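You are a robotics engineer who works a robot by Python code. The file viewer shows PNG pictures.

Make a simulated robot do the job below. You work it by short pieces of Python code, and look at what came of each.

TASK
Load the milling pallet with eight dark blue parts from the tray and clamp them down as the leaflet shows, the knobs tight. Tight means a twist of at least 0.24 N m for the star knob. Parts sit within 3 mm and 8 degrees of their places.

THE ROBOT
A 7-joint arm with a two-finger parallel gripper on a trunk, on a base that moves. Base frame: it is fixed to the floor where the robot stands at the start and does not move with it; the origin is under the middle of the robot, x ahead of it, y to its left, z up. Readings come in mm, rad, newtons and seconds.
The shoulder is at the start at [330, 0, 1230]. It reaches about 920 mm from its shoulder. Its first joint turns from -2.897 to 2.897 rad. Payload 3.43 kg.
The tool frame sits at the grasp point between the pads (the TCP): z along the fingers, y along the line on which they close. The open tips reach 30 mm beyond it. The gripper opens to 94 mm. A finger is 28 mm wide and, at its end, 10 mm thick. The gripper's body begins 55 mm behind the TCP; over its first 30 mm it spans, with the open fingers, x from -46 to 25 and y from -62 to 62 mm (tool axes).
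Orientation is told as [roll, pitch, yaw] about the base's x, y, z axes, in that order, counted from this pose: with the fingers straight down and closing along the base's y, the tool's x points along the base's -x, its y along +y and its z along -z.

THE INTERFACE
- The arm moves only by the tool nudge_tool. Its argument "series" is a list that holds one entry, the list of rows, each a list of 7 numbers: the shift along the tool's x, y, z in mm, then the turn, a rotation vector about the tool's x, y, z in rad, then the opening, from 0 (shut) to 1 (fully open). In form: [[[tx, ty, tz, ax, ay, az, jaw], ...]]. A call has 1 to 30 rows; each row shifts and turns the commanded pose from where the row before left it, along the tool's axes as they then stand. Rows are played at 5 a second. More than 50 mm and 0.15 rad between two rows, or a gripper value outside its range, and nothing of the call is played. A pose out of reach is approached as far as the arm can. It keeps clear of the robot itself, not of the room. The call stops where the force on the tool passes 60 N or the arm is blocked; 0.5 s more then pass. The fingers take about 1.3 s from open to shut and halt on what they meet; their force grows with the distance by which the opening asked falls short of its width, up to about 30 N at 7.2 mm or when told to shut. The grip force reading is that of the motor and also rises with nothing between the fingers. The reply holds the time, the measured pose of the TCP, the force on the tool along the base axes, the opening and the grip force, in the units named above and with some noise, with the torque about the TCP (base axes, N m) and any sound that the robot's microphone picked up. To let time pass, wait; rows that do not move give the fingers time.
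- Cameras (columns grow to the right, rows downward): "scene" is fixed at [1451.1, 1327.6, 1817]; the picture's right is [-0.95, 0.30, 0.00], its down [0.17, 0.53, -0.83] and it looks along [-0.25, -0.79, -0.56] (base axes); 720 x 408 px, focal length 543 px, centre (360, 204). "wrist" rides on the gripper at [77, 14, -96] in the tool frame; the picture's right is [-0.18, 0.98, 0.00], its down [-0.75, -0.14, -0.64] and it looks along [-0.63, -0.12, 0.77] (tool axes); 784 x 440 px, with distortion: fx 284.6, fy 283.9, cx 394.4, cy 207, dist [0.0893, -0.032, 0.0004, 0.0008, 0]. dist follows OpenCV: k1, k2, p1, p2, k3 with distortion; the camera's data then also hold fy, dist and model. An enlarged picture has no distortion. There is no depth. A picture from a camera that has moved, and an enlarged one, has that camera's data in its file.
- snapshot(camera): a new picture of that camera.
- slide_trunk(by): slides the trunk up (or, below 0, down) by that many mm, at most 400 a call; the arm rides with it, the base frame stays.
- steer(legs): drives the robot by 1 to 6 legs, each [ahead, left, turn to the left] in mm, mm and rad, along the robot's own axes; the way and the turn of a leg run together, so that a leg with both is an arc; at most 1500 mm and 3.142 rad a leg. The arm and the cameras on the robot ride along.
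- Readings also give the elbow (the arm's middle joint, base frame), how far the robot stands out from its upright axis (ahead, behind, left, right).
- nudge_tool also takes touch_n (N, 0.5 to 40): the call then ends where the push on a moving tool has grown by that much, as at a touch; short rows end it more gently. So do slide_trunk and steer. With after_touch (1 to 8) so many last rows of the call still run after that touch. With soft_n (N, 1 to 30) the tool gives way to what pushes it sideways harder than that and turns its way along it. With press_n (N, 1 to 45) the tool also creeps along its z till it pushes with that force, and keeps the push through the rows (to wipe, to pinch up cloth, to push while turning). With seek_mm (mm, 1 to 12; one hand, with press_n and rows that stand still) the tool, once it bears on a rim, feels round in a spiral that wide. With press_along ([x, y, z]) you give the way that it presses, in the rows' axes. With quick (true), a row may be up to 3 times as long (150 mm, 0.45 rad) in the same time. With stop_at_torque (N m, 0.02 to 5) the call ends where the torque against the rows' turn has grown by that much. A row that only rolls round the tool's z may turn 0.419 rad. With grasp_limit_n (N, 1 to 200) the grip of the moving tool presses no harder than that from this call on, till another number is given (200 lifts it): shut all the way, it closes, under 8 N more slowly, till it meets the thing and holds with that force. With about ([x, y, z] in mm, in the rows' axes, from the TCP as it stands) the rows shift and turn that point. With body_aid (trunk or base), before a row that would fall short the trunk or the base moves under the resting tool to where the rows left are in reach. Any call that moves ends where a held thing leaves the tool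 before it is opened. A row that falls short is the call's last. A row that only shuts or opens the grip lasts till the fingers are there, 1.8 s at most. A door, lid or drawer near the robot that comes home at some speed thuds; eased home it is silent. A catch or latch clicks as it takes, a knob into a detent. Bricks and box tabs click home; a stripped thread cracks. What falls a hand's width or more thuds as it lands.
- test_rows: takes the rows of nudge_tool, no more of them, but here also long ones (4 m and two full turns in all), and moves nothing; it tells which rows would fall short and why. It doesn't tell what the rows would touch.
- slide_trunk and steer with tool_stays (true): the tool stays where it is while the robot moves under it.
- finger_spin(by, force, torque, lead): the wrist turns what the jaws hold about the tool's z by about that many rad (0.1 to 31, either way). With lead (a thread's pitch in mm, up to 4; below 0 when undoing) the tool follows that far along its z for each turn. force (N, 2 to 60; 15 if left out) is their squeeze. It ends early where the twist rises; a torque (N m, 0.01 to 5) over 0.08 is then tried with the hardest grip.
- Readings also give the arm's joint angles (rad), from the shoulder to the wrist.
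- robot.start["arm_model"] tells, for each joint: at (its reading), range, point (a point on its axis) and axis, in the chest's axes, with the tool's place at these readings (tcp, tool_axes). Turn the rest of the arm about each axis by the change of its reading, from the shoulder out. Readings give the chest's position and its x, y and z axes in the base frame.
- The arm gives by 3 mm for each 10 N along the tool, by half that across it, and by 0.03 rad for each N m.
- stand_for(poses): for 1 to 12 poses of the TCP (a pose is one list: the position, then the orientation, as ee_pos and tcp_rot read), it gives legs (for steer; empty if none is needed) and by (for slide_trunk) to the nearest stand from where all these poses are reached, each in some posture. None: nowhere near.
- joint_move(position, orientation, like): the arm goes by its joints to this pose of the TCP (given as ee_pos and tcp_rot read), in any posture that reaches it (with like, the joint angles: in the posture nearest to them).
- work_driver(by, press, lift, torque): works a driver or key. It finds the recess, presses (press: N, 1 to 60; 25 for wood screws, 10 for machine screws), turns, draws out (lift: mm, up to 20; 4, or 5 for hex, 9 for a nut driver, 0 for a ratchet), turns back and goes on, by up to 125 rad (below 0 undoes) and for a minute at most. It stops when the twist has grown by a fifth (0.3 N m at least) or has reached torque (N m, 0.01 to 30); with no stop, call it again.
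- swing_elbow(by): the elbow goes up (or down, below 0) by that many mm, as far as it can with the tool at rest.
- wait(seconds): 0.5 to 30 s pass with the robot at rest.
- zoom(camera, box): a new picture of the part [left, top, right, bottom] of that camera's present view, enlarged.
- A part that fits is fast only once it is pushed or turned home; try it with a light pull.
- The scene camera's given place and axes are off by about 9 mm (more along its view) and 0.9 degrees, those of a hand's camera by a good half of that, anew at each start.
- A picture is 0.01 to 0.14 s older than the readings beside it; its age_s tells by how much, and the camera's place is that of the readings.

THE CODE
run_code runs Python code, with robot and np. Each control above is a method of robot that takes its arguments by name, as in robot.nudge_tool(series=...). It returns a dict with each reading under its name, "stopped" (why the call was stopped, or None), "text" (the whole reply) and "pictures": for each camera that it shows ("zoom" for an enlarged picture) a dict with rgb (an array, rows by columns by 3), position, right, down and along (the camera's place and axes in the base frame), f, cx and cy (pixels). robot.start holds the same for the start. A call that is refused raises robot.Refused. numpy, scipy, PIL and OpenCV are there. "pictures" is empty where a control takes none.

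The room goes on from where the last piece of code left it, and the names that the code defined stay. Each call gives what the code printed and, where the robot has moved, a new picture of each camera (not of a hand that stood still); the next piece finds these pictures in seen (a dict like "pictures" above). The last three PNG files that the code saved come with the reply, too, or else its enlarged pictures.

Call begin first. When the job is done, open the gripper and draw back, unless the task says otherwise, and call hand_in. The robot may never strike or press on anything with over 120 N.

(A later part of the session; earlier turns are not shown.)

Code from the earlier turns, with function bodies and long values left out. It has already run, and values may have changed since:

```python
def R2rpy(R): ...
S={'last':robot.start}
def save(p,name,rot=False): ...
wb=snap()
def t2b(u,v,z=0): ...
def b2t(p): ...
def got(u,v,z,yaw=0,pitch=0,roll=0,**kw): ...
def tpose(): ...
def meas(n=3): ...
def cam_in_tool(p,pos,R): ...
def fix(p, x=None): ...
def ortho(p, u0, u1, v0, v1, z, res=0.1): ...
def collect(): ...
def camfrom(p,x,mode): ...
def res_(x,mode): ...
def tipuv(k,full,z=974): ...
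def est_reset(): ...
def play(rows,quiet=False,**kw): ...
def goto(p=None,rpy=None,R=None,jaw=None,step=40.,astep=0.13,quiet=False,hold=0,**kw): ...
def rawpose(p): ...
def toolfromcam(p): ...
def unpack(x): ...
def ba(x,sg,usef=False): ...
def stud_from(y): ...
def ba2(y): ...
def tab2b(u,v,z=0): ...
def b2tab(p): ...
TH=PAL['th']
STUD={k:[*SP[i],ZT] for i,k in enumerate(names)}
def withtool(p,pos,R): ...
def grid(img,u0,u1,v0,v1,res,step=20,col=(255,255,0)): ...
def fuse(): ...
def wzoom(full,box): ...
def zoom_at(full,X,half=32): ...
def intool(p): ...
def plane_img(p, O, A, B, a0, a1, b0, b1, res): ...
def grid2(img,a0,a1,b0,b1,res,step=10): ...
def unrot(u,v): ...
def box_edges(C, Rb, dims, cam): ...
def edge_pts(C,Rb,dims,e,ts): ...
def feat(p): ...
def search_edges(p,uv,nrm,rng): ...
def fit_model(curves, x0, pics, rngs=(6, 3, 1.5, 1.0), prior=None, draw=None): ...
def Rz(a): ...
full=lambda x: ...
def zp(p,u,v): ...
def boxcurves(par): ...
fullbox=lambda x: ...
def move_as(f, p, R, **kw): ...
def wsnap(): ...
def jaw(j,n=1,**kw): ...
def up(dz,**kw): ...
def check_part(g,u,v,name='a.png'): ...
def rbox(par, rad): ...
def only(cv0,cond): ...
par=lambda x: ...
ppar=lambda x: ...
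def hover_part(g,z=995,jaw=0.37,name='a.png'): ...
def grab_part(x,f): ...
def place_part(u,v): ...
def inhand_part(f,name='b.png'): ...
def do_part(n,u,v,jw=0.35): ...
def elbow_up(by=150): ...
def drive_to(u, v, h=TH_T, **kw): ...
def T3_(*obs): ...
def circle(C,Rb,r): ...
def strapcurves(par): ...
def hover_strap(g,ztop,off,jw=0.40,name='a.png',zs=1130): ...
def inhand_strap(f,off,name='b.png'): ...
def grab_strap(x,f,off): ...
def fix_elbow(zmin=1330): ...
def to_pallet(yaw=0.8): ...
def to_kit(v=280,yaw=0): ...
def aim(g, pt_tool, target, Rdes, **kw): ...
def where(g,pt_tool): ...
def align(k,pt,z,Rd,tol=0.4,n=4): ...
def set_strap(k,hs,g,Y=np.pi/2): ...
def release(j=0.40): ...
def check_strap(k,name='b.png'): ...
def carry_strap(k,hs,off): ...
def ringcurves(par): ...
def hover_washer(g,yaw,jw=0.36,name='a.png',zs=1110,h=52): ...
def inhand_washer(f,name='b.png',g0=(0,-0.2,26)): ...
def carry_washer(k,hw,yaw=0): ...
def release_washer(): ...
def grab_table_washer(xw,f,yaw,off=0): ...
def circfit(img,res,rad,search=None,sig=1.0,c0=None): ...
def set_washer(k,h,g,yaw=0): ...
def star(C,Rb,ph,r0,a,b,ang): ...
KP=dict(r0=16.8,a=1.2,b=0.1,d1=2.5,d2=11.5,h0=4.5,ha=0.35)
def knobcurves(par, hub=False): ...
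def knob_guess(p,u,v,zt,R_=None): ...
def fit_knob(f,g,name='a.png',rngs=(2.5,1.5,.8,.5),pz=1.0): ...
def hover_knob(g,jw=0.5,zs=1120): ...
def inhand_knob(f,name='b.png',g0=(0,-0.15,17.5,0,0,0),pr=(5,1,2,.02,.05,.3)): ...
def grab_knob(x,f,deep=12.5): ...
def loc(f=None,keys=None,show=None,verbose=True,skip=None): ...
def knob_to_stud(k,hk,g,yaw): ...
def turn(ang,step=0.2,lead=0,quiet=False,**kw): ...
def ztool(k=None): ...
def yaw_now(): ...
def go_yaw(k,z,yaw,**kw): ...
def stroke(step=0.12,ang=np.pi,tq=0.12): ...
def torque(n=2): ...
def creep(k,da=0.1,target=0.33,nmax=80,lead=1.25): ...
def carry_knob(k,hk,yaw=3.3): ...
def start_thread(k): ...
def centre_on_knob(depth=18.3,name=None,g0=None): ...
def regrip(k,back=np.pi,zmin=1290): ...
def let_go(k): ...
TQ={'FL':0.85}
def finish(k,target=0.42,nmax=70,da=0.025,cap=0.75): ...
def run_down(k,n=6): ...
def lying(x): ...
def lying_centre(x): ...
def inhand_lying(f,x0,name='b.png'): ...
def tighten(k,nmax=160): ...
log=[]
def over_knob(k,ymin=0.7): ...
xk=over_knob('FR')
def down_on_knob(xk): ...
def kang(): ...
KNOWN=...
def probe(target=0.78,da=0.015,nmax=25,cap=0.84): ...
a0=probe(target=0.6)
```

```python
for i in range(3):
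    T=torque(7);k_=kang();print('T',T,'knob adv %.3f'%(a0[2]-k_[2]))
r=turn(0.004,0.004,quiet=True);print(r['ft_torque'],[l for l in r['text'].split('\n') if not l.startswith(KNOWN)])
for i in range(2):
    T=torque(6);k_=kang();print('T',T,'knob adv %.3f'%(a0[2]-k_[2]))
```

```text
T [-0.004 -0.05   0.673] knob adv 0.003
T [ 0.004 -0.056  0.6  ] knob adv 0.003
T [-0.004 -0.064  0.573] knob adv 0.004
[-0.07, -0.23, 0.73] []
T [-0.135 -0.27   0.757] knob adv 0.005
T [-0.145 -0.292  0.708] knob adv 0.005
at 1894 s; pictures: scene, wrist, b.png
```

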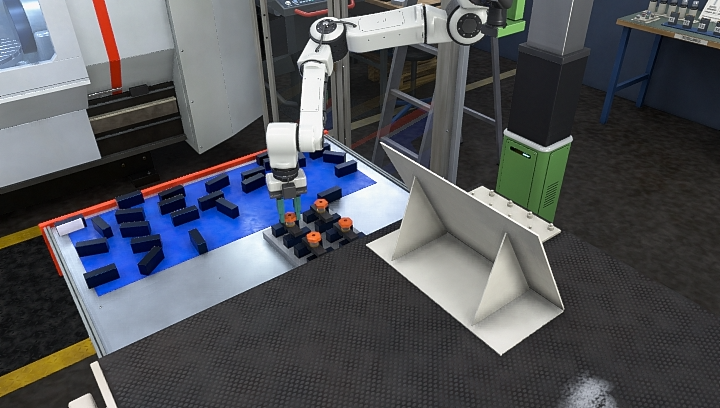

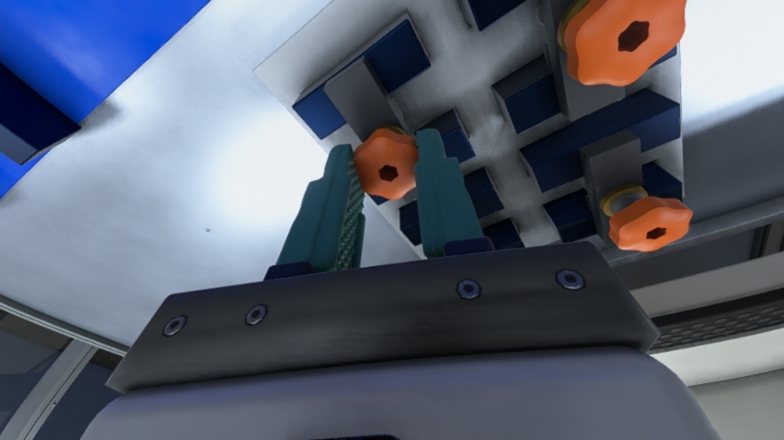

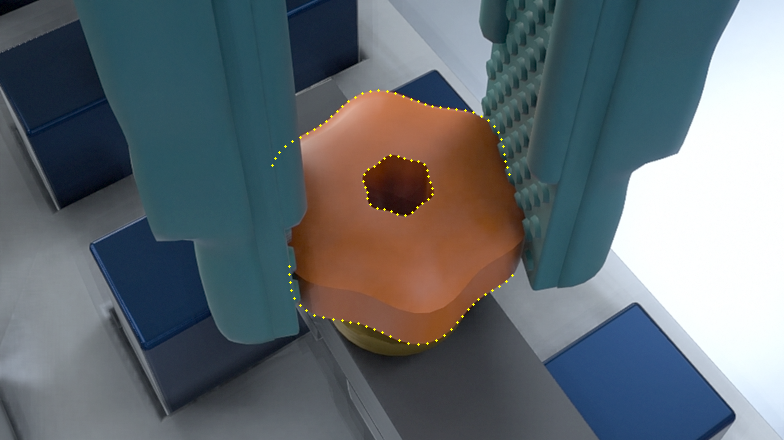

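```python
TQ['FR']=0.757
let_go('FR')
fix_elbow(1350)
xk=over_knob('NL',ymin=0.8)
print(b2t(S['last']['elbow']),S['last']['joint angles'])
```

```text
knob top [ 50.405 -56.104 990.559]
guess [-49.573  56.229   0.358] (104, 0.04)
knob [-49.434  55.863 989.829   1.402] (104, 0.03) yaw 1.4055503478270468
[-213.971 -213.334 1380.1  ] [0.66, 1.536, -2.021, 2.0, 1.337, -1.183, -0.045]
at 1902 s; pictures: scene, wrist, b.png, a.png
```

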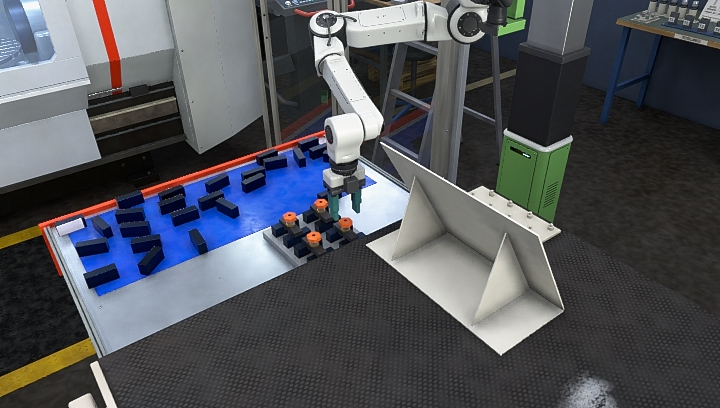

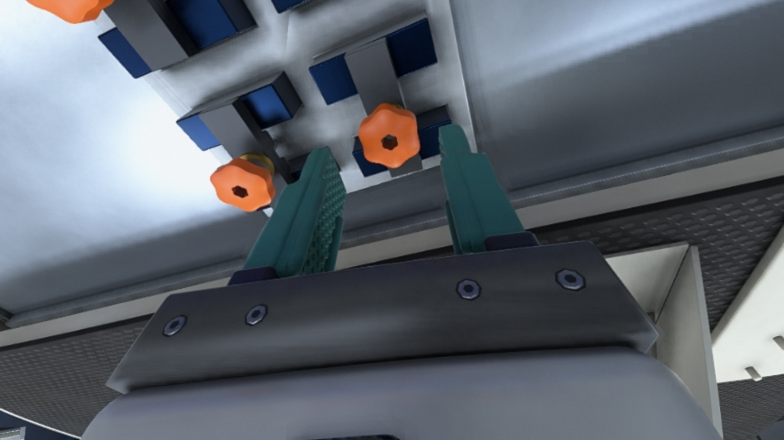

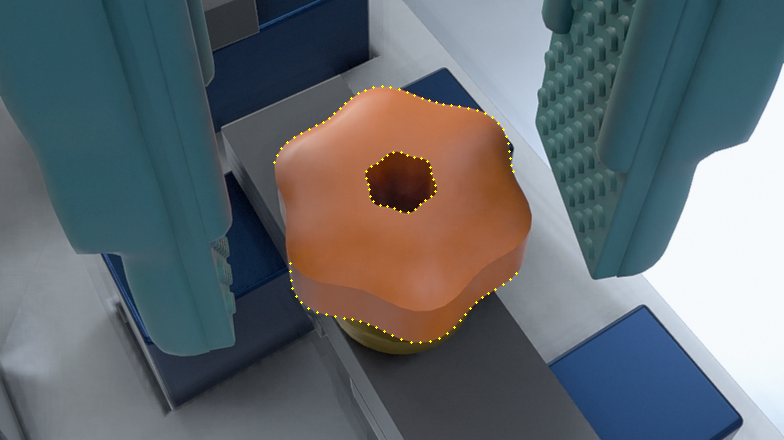

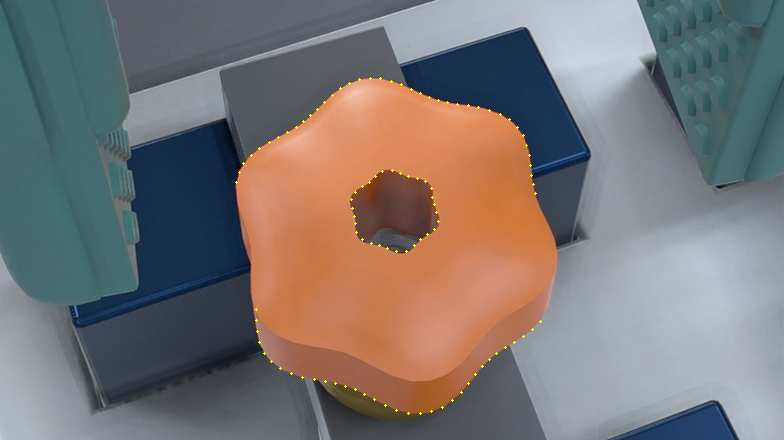

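```python
down_on_knob(xk)
a0=probe(target=0.6,da=0.008,nmax=14,cap=0.72)
T=torque(6);k_=kang();print('T',T,'knob adv %.3f'%(a0[2]-k_[2]))
```

```text
in hand [-0.05  -0.492 19.255 -0.001] top [-49.161  56.413 990.298]
w 30.5 F [1.16, -0.56, -0.12] T [-0.005 -0.01   0.01 ]
start tool 1.404 inhand -0.005 knob 1.409 (89, 0.03)
0.008: T 0.19/0.17 tool 0.003 inhand -0.001 knob 0.002 w 30.5 (90, 0.03) []
0.016: T 0.23/0.20 tool 0.005 inhand -0.001 knob 0.004 w 30.5 (89, 0.03) []
0.024: T 0.48/0.54 tool 0.008 inhand -0.001 knob 0.007 w 30.5 (89, 0.03) []
0.032: T 0.73/0.69 tool 0.014 inhand -0.009 knob 0.005 w 30.6 (89, 0.03) []
T [-0.023  0.047  0.637] knob adv 0.004
at 1919 s; pictures: scene, wrist, b.png
```

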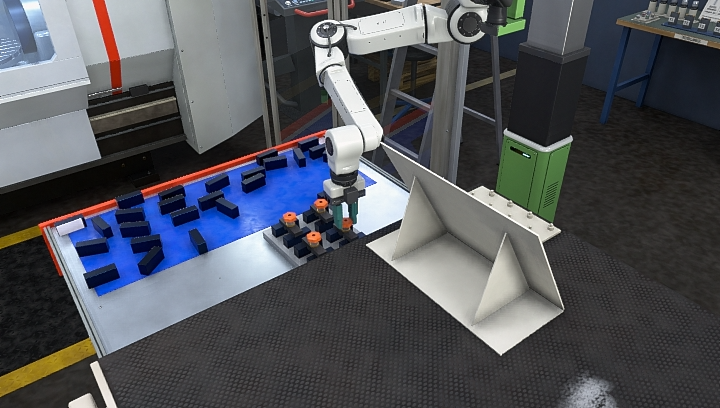

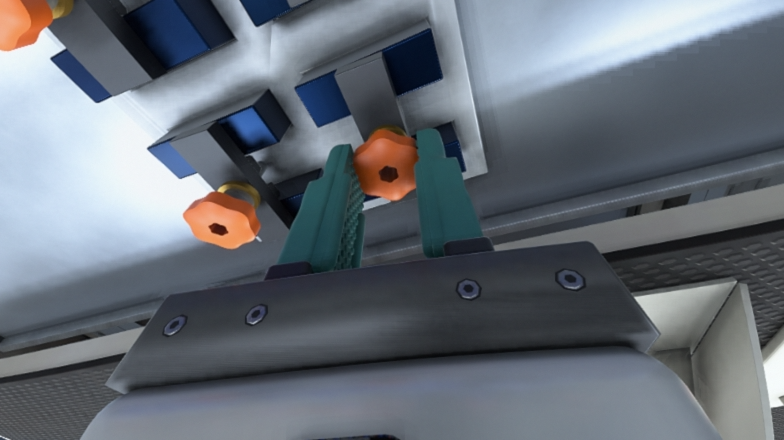

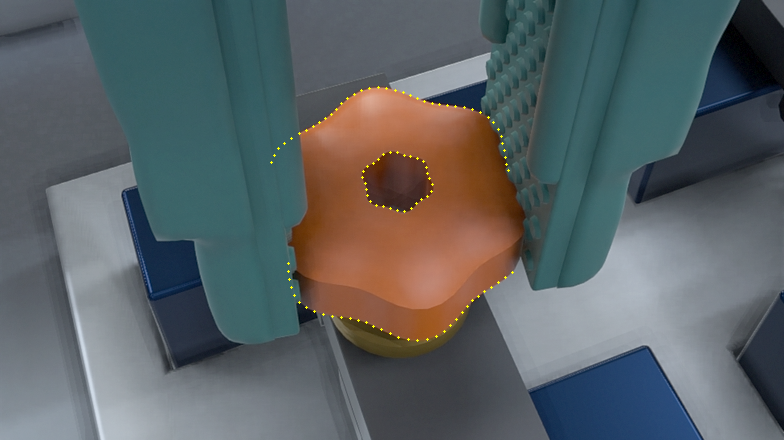

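```python
TQ['NL']=0.69
let_go('NL')
fix_elbow(1350)
xk=over_knob('NR',ymin=0.8)
print(b2t(S['last']['elbow']),S['last']['joint angles'])
assert abs(xk[0]+50)<2 and abs(xk[1]+56)<2 and abs(xk[2]-990)<2
down_on_knob(xk)
a0=probe(target=0.5,da=0.008,nmax=14,cap=0.6)
T=torque(6);k_=kang();print('T',T,'knob adv %.3f'%(a0[2]-k_[2]))
```

```text
knob top [-50.097  56.031 989.819]
guess [-49.336 -55.566   0.413] (104, 0.05)
knob [-50.037 -55.83  989.607   1.459] (104, 0.03) yaw 1.4604437212726364
[-271.798 -281.078 1377.1  ] [0.904, 1.511, -2.023, 1.998, 1.312, -1.189, -0.34]
in hand [-0.006 -0.685 18.595 -0.002] top [-49.583 -56.117 990.352]
w 30.4 F [0.74, -0.13, 0.67] T [0.015 0.005 0.015]
start tool 1.455 inhand -0.007 knob 1.462 (92, 0.03)
0.008: T 0.23/0.19 tool 0.004 inhand -0.000 knob 0.004 w 30.4 (93, 0.03) []
0.016: T 0.29/0.27 tool 0.004 inhand -0.000 knob 0.004 w 30.4 (92, 0.03) []
0.024: T 0.49/0.53 tool 0.006 inhand -0.001 knob 0.005 w 30.4 (94, 0.03) []
T [0.018 0.005 0.533] knob adv 0.005
at 1943 s; pictures: scene, wrist, a.png, b.png
```

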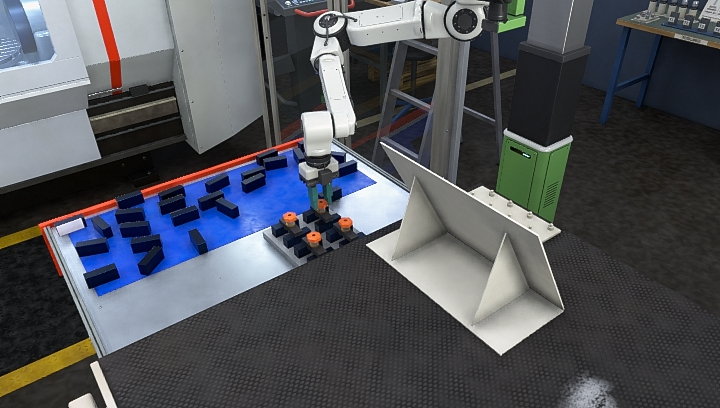

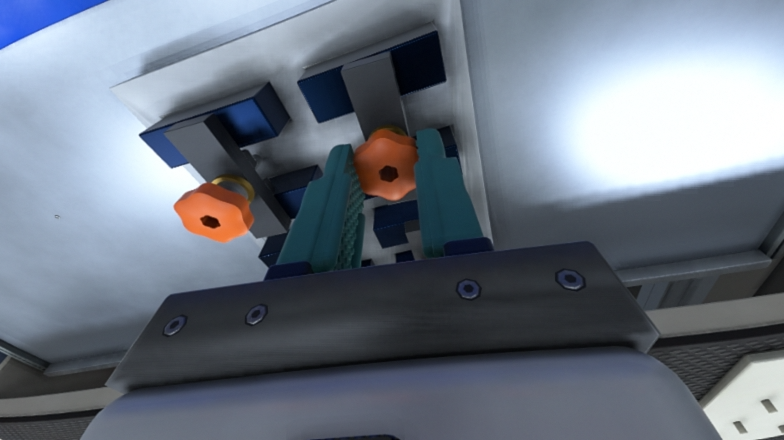

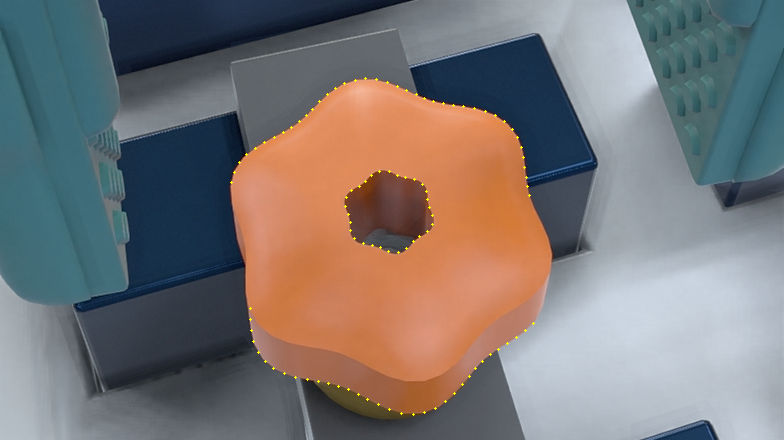

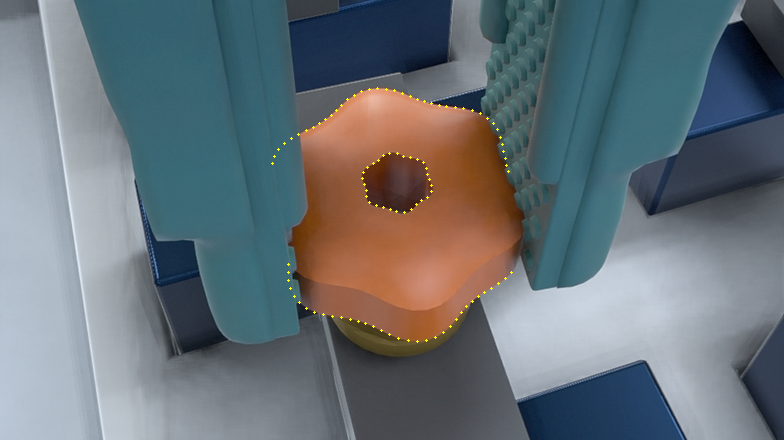

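```python
r=turn(0.007,0.007,quiet=True);print(r['ft_torque'],[l for l in r['text'].split('\n') if not l.startswith(KNOWN)])
T=torque(5);k_=kang();print('T',T,'knob adv %.3f'%(a0[2]-k_[2]))
let_go('NR')
fix_elbow(1350)
xk=over_knob('FL',ymin=0.8)
print(b2t(S['last']['elbow']),S['last']['joint angles'])
assert abs(xk[0]-50)<2 and abs(xk[1]-56)<2 and abs(xk[2]-990)<2
down_on_knob(xk)
a0=probe(target=0.5,da=0.008,nmax=14,cap=0.6)
T=torque(6);k_=kang();print('T',T,'knob adv %.3f'%(a0[2]-k_[2]))
```

```text
[-0.01, -0.07, 0.8] []
T [-0.052  0.022  0.774] knob adv 0.004
knob top [-50.125 -55.43  990.067]
guess [51.002 56.389  0.126] (104, 0.1)
knob [ 50.141  56.564 990.354   1.172] (104, 0.03) yaw 1.1736865851688842
[-192.227 -173.144 1340.2  ] [0.536, 1.415, -1.847, 1.593, 1.401, -1.299, -0.106]
in hand [ 0.3   -0.591 18.413 -0.004] top [ 50.048  55.727 990.353]
w 30.8 F [0.29, 0.29, -0.15] T [ 0.015 -0.09  -0.02 ]
start tool 1.178 inhand -0.000 knob 1.178 (93, 0.03)
0.008: T 0.20/0.13 tool 0.006 inhand 0.001 knob 0.007 w 30.8 (92, 0.03) []
0.016: T 0.23/0.12 tool 0.009 inhand 0.001 knob 0.010 w 30.7 (92, 0.03) []
0.024: T 0.41/0.42 tool 0.013 inhand 0.001 knob 0.014 w 30.7 (92, 0.03) []
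0.032: T 0.42/0.39 tool 0.013 inhand 0.001 knob 0.014 w 30.7 (92, 0.03) []
0.040: T 0.66/0.63 tool 0.020 inhand -0.003 knob 0.017 w 30.8 (92, 0.04) []
T [-0.008 -0.068  0.585] knob adv 0.016
at 1974 s; pictures: scene, wrist, a.png, b.png
```

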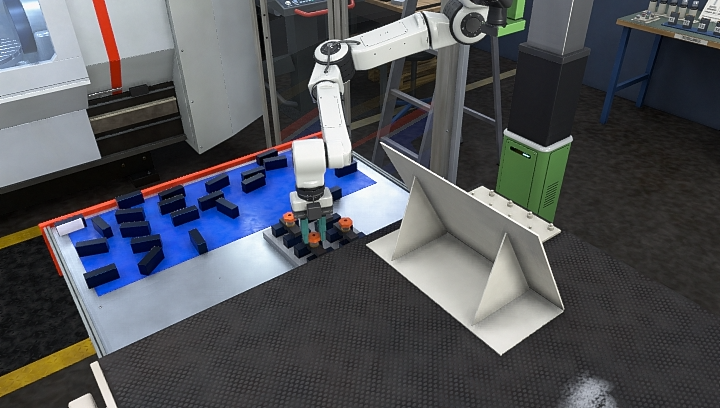

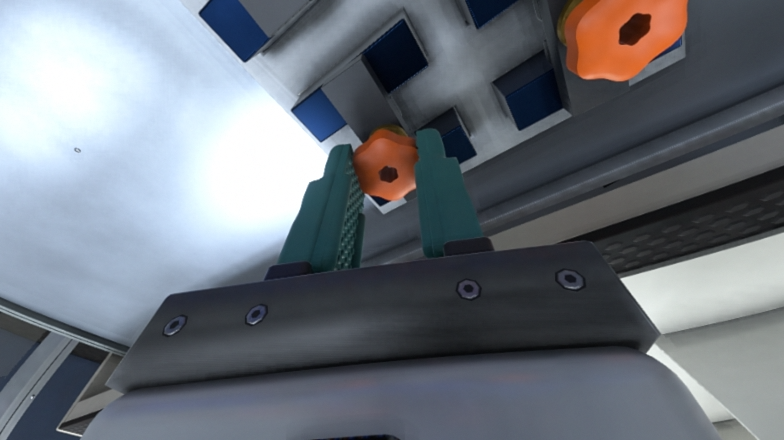

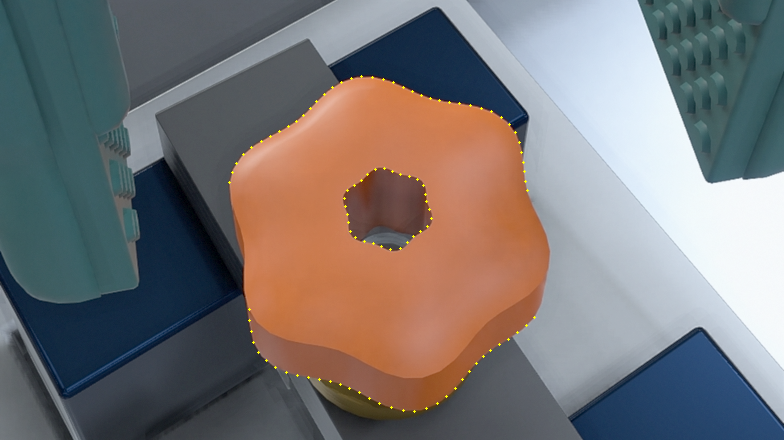

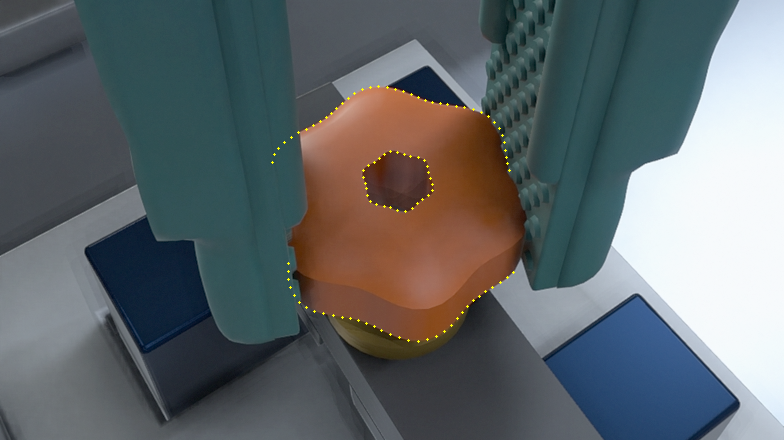

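```python
r=turn(0.005,0.005,quiet=True);print(r['ft_torque'],[l for l in r['text'].split('\n') if not l.startswith(KNOWN)])
T=torque(4);k_=kang();print('T',T,'knob adv %.3f'%(a0[2]-k_[2]))
let_go('FL')
fix_elbow(1350)
r = got(-70,-20,1115,0,0,jaw=1.0,hold=3)
f = wsnap()
z = wzoom(f,(220,20,600,234))
save(grid(ortho(z,-110,110,-120,120,948.5,res=0.25),-110,110,-120,120,0.25),'a.png')
save(z,'c.png',rot=True)
```

```text
[0.19, -0.02, 0.75] []
T [0.083 0.04  0.615] knob adv 0.013
knob top [ 50.58   55.994 989.848]
elbow [-185.053 -173.417 1388.8  ]
t 1985.3 pos [1157.4, 130.3, 1114.6] rot [0.001, 0.0, 0.36] F [-0.4, 0.4, -0.4] T [-0.01, 0.01, 0.01] w 93.8 gf 0.0 stop None
    mean force: [-0.43, -0.18, 0.04] | joints allow a turn about the tool's z of: [1.745, -4.189]
at 1985 s; pictures: scene, wrist, b.png, a.png, c.png
```

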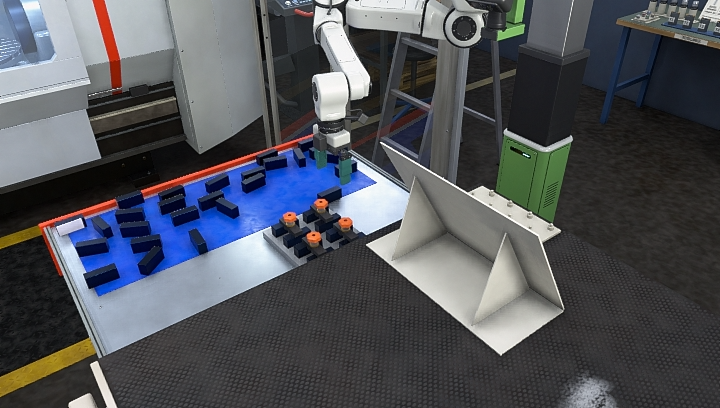

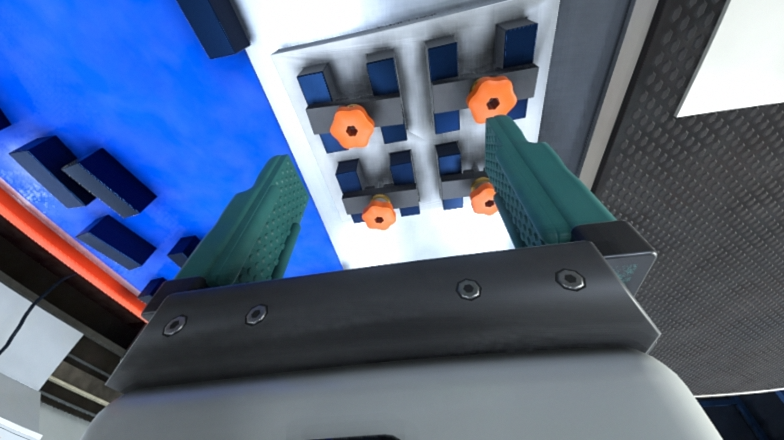

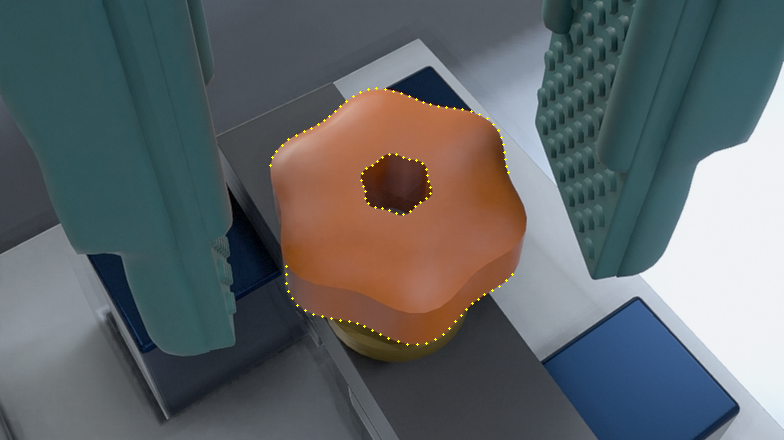

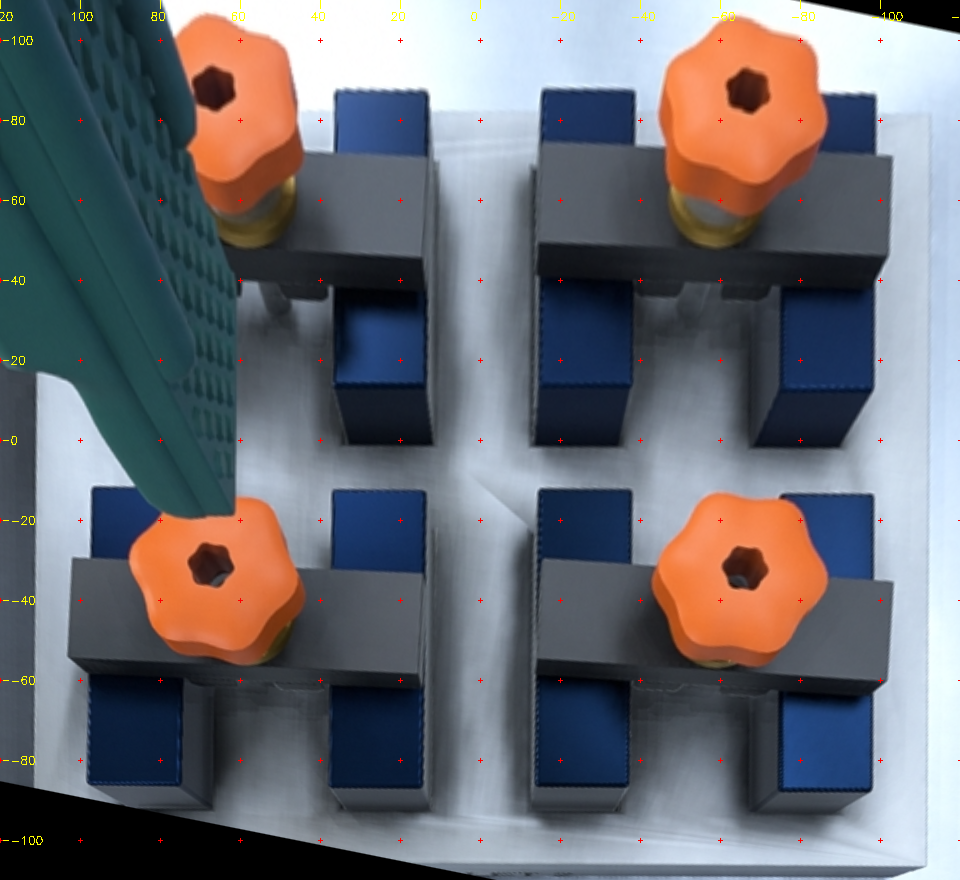

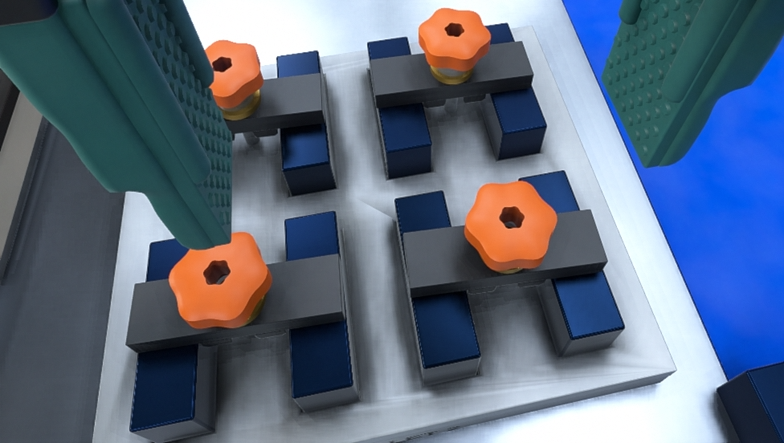

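```python
r=got(-130,-70,1200,0,jaw=1.0,hold=1)
fix_elbow(1350)
print(b2t(S['last']['elbow']))
```

```text
t 1986.6 pos [1119.8, 62.6, 1197.3] rot [0.001, 0.001, 0.363] F [0.0, -0.8, 0.1] T [0.01, -0.02, -0.02] w 93.8 gf 0.1 stop None
    joints allow a turn about the tool's z of: [1.745, -4.189]
[-347.276 -321.009 1489.5  ]
at 1987 s; pictures: scene, wrist
```

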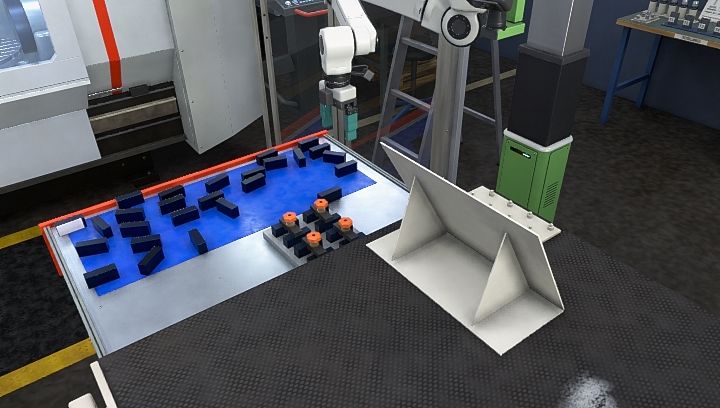

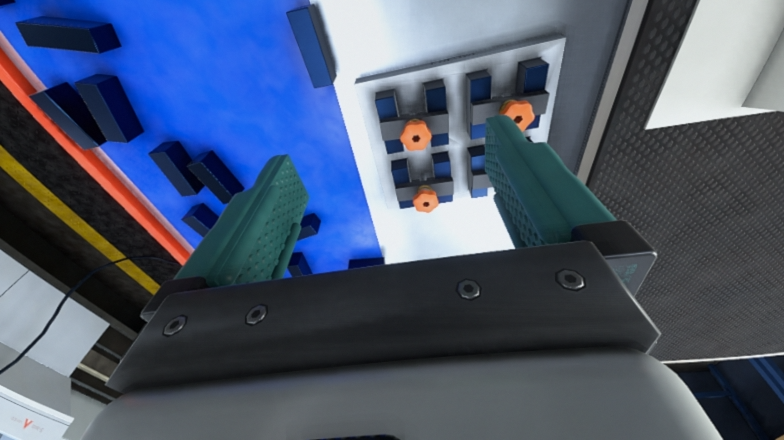

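```python
r=drive_to(-600,-170)
f=wsnap()
save(zoom_at(f,t2b(0,0,950),70),'a.png',rot=True)
save(robot.zoom(camera='scene',box=[240,175,400,275])['pictures']['zoom'],'b.png')
print(S['last']['width'])
```

```text
base(table) [-599.421 -173.641    0.   ] 0.329 tcp [-341.52   -65.068 1198.9  ] None
93.8
at 1989 s; pictures: scene, wrist, a.png, b.png
```

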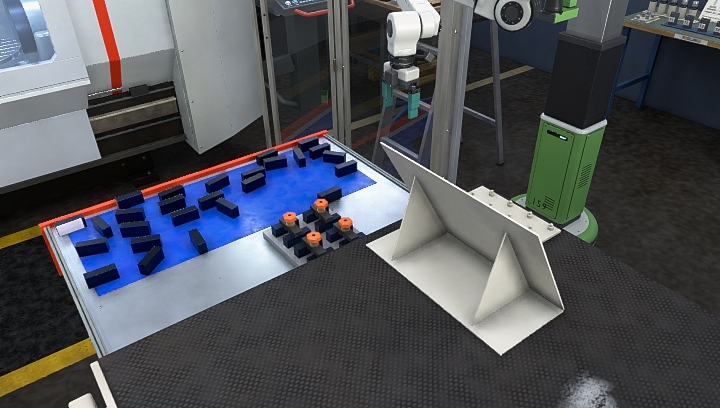

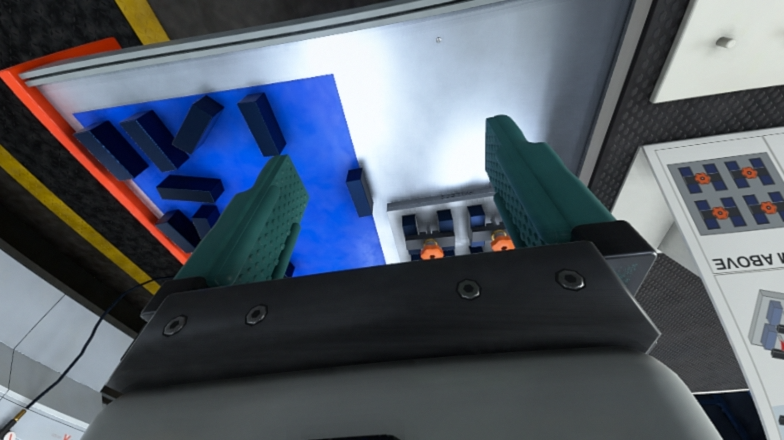

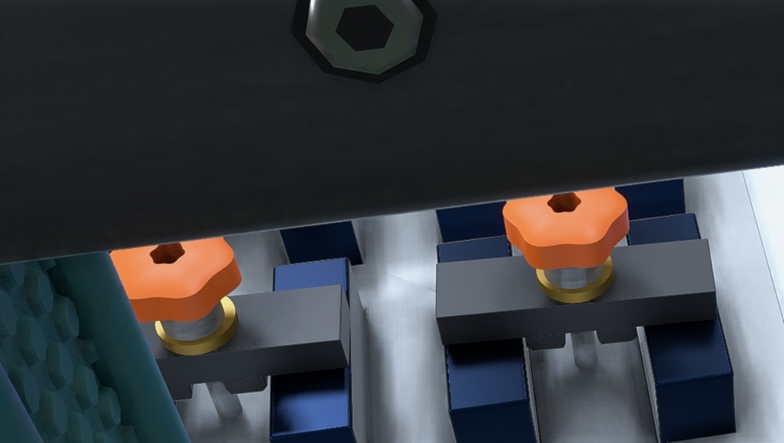

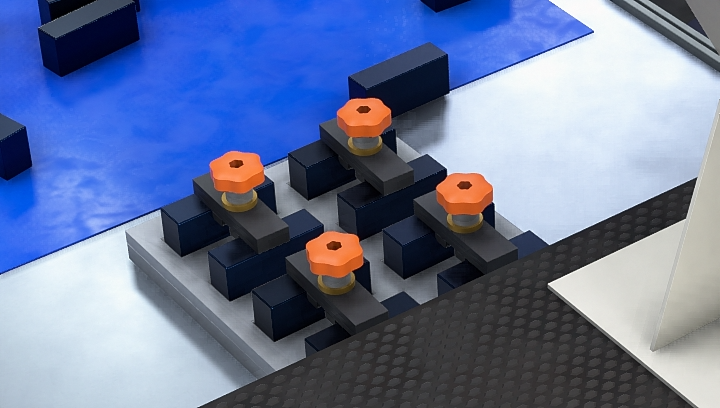

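Request:
hand_in()

```text
Handed in.
```

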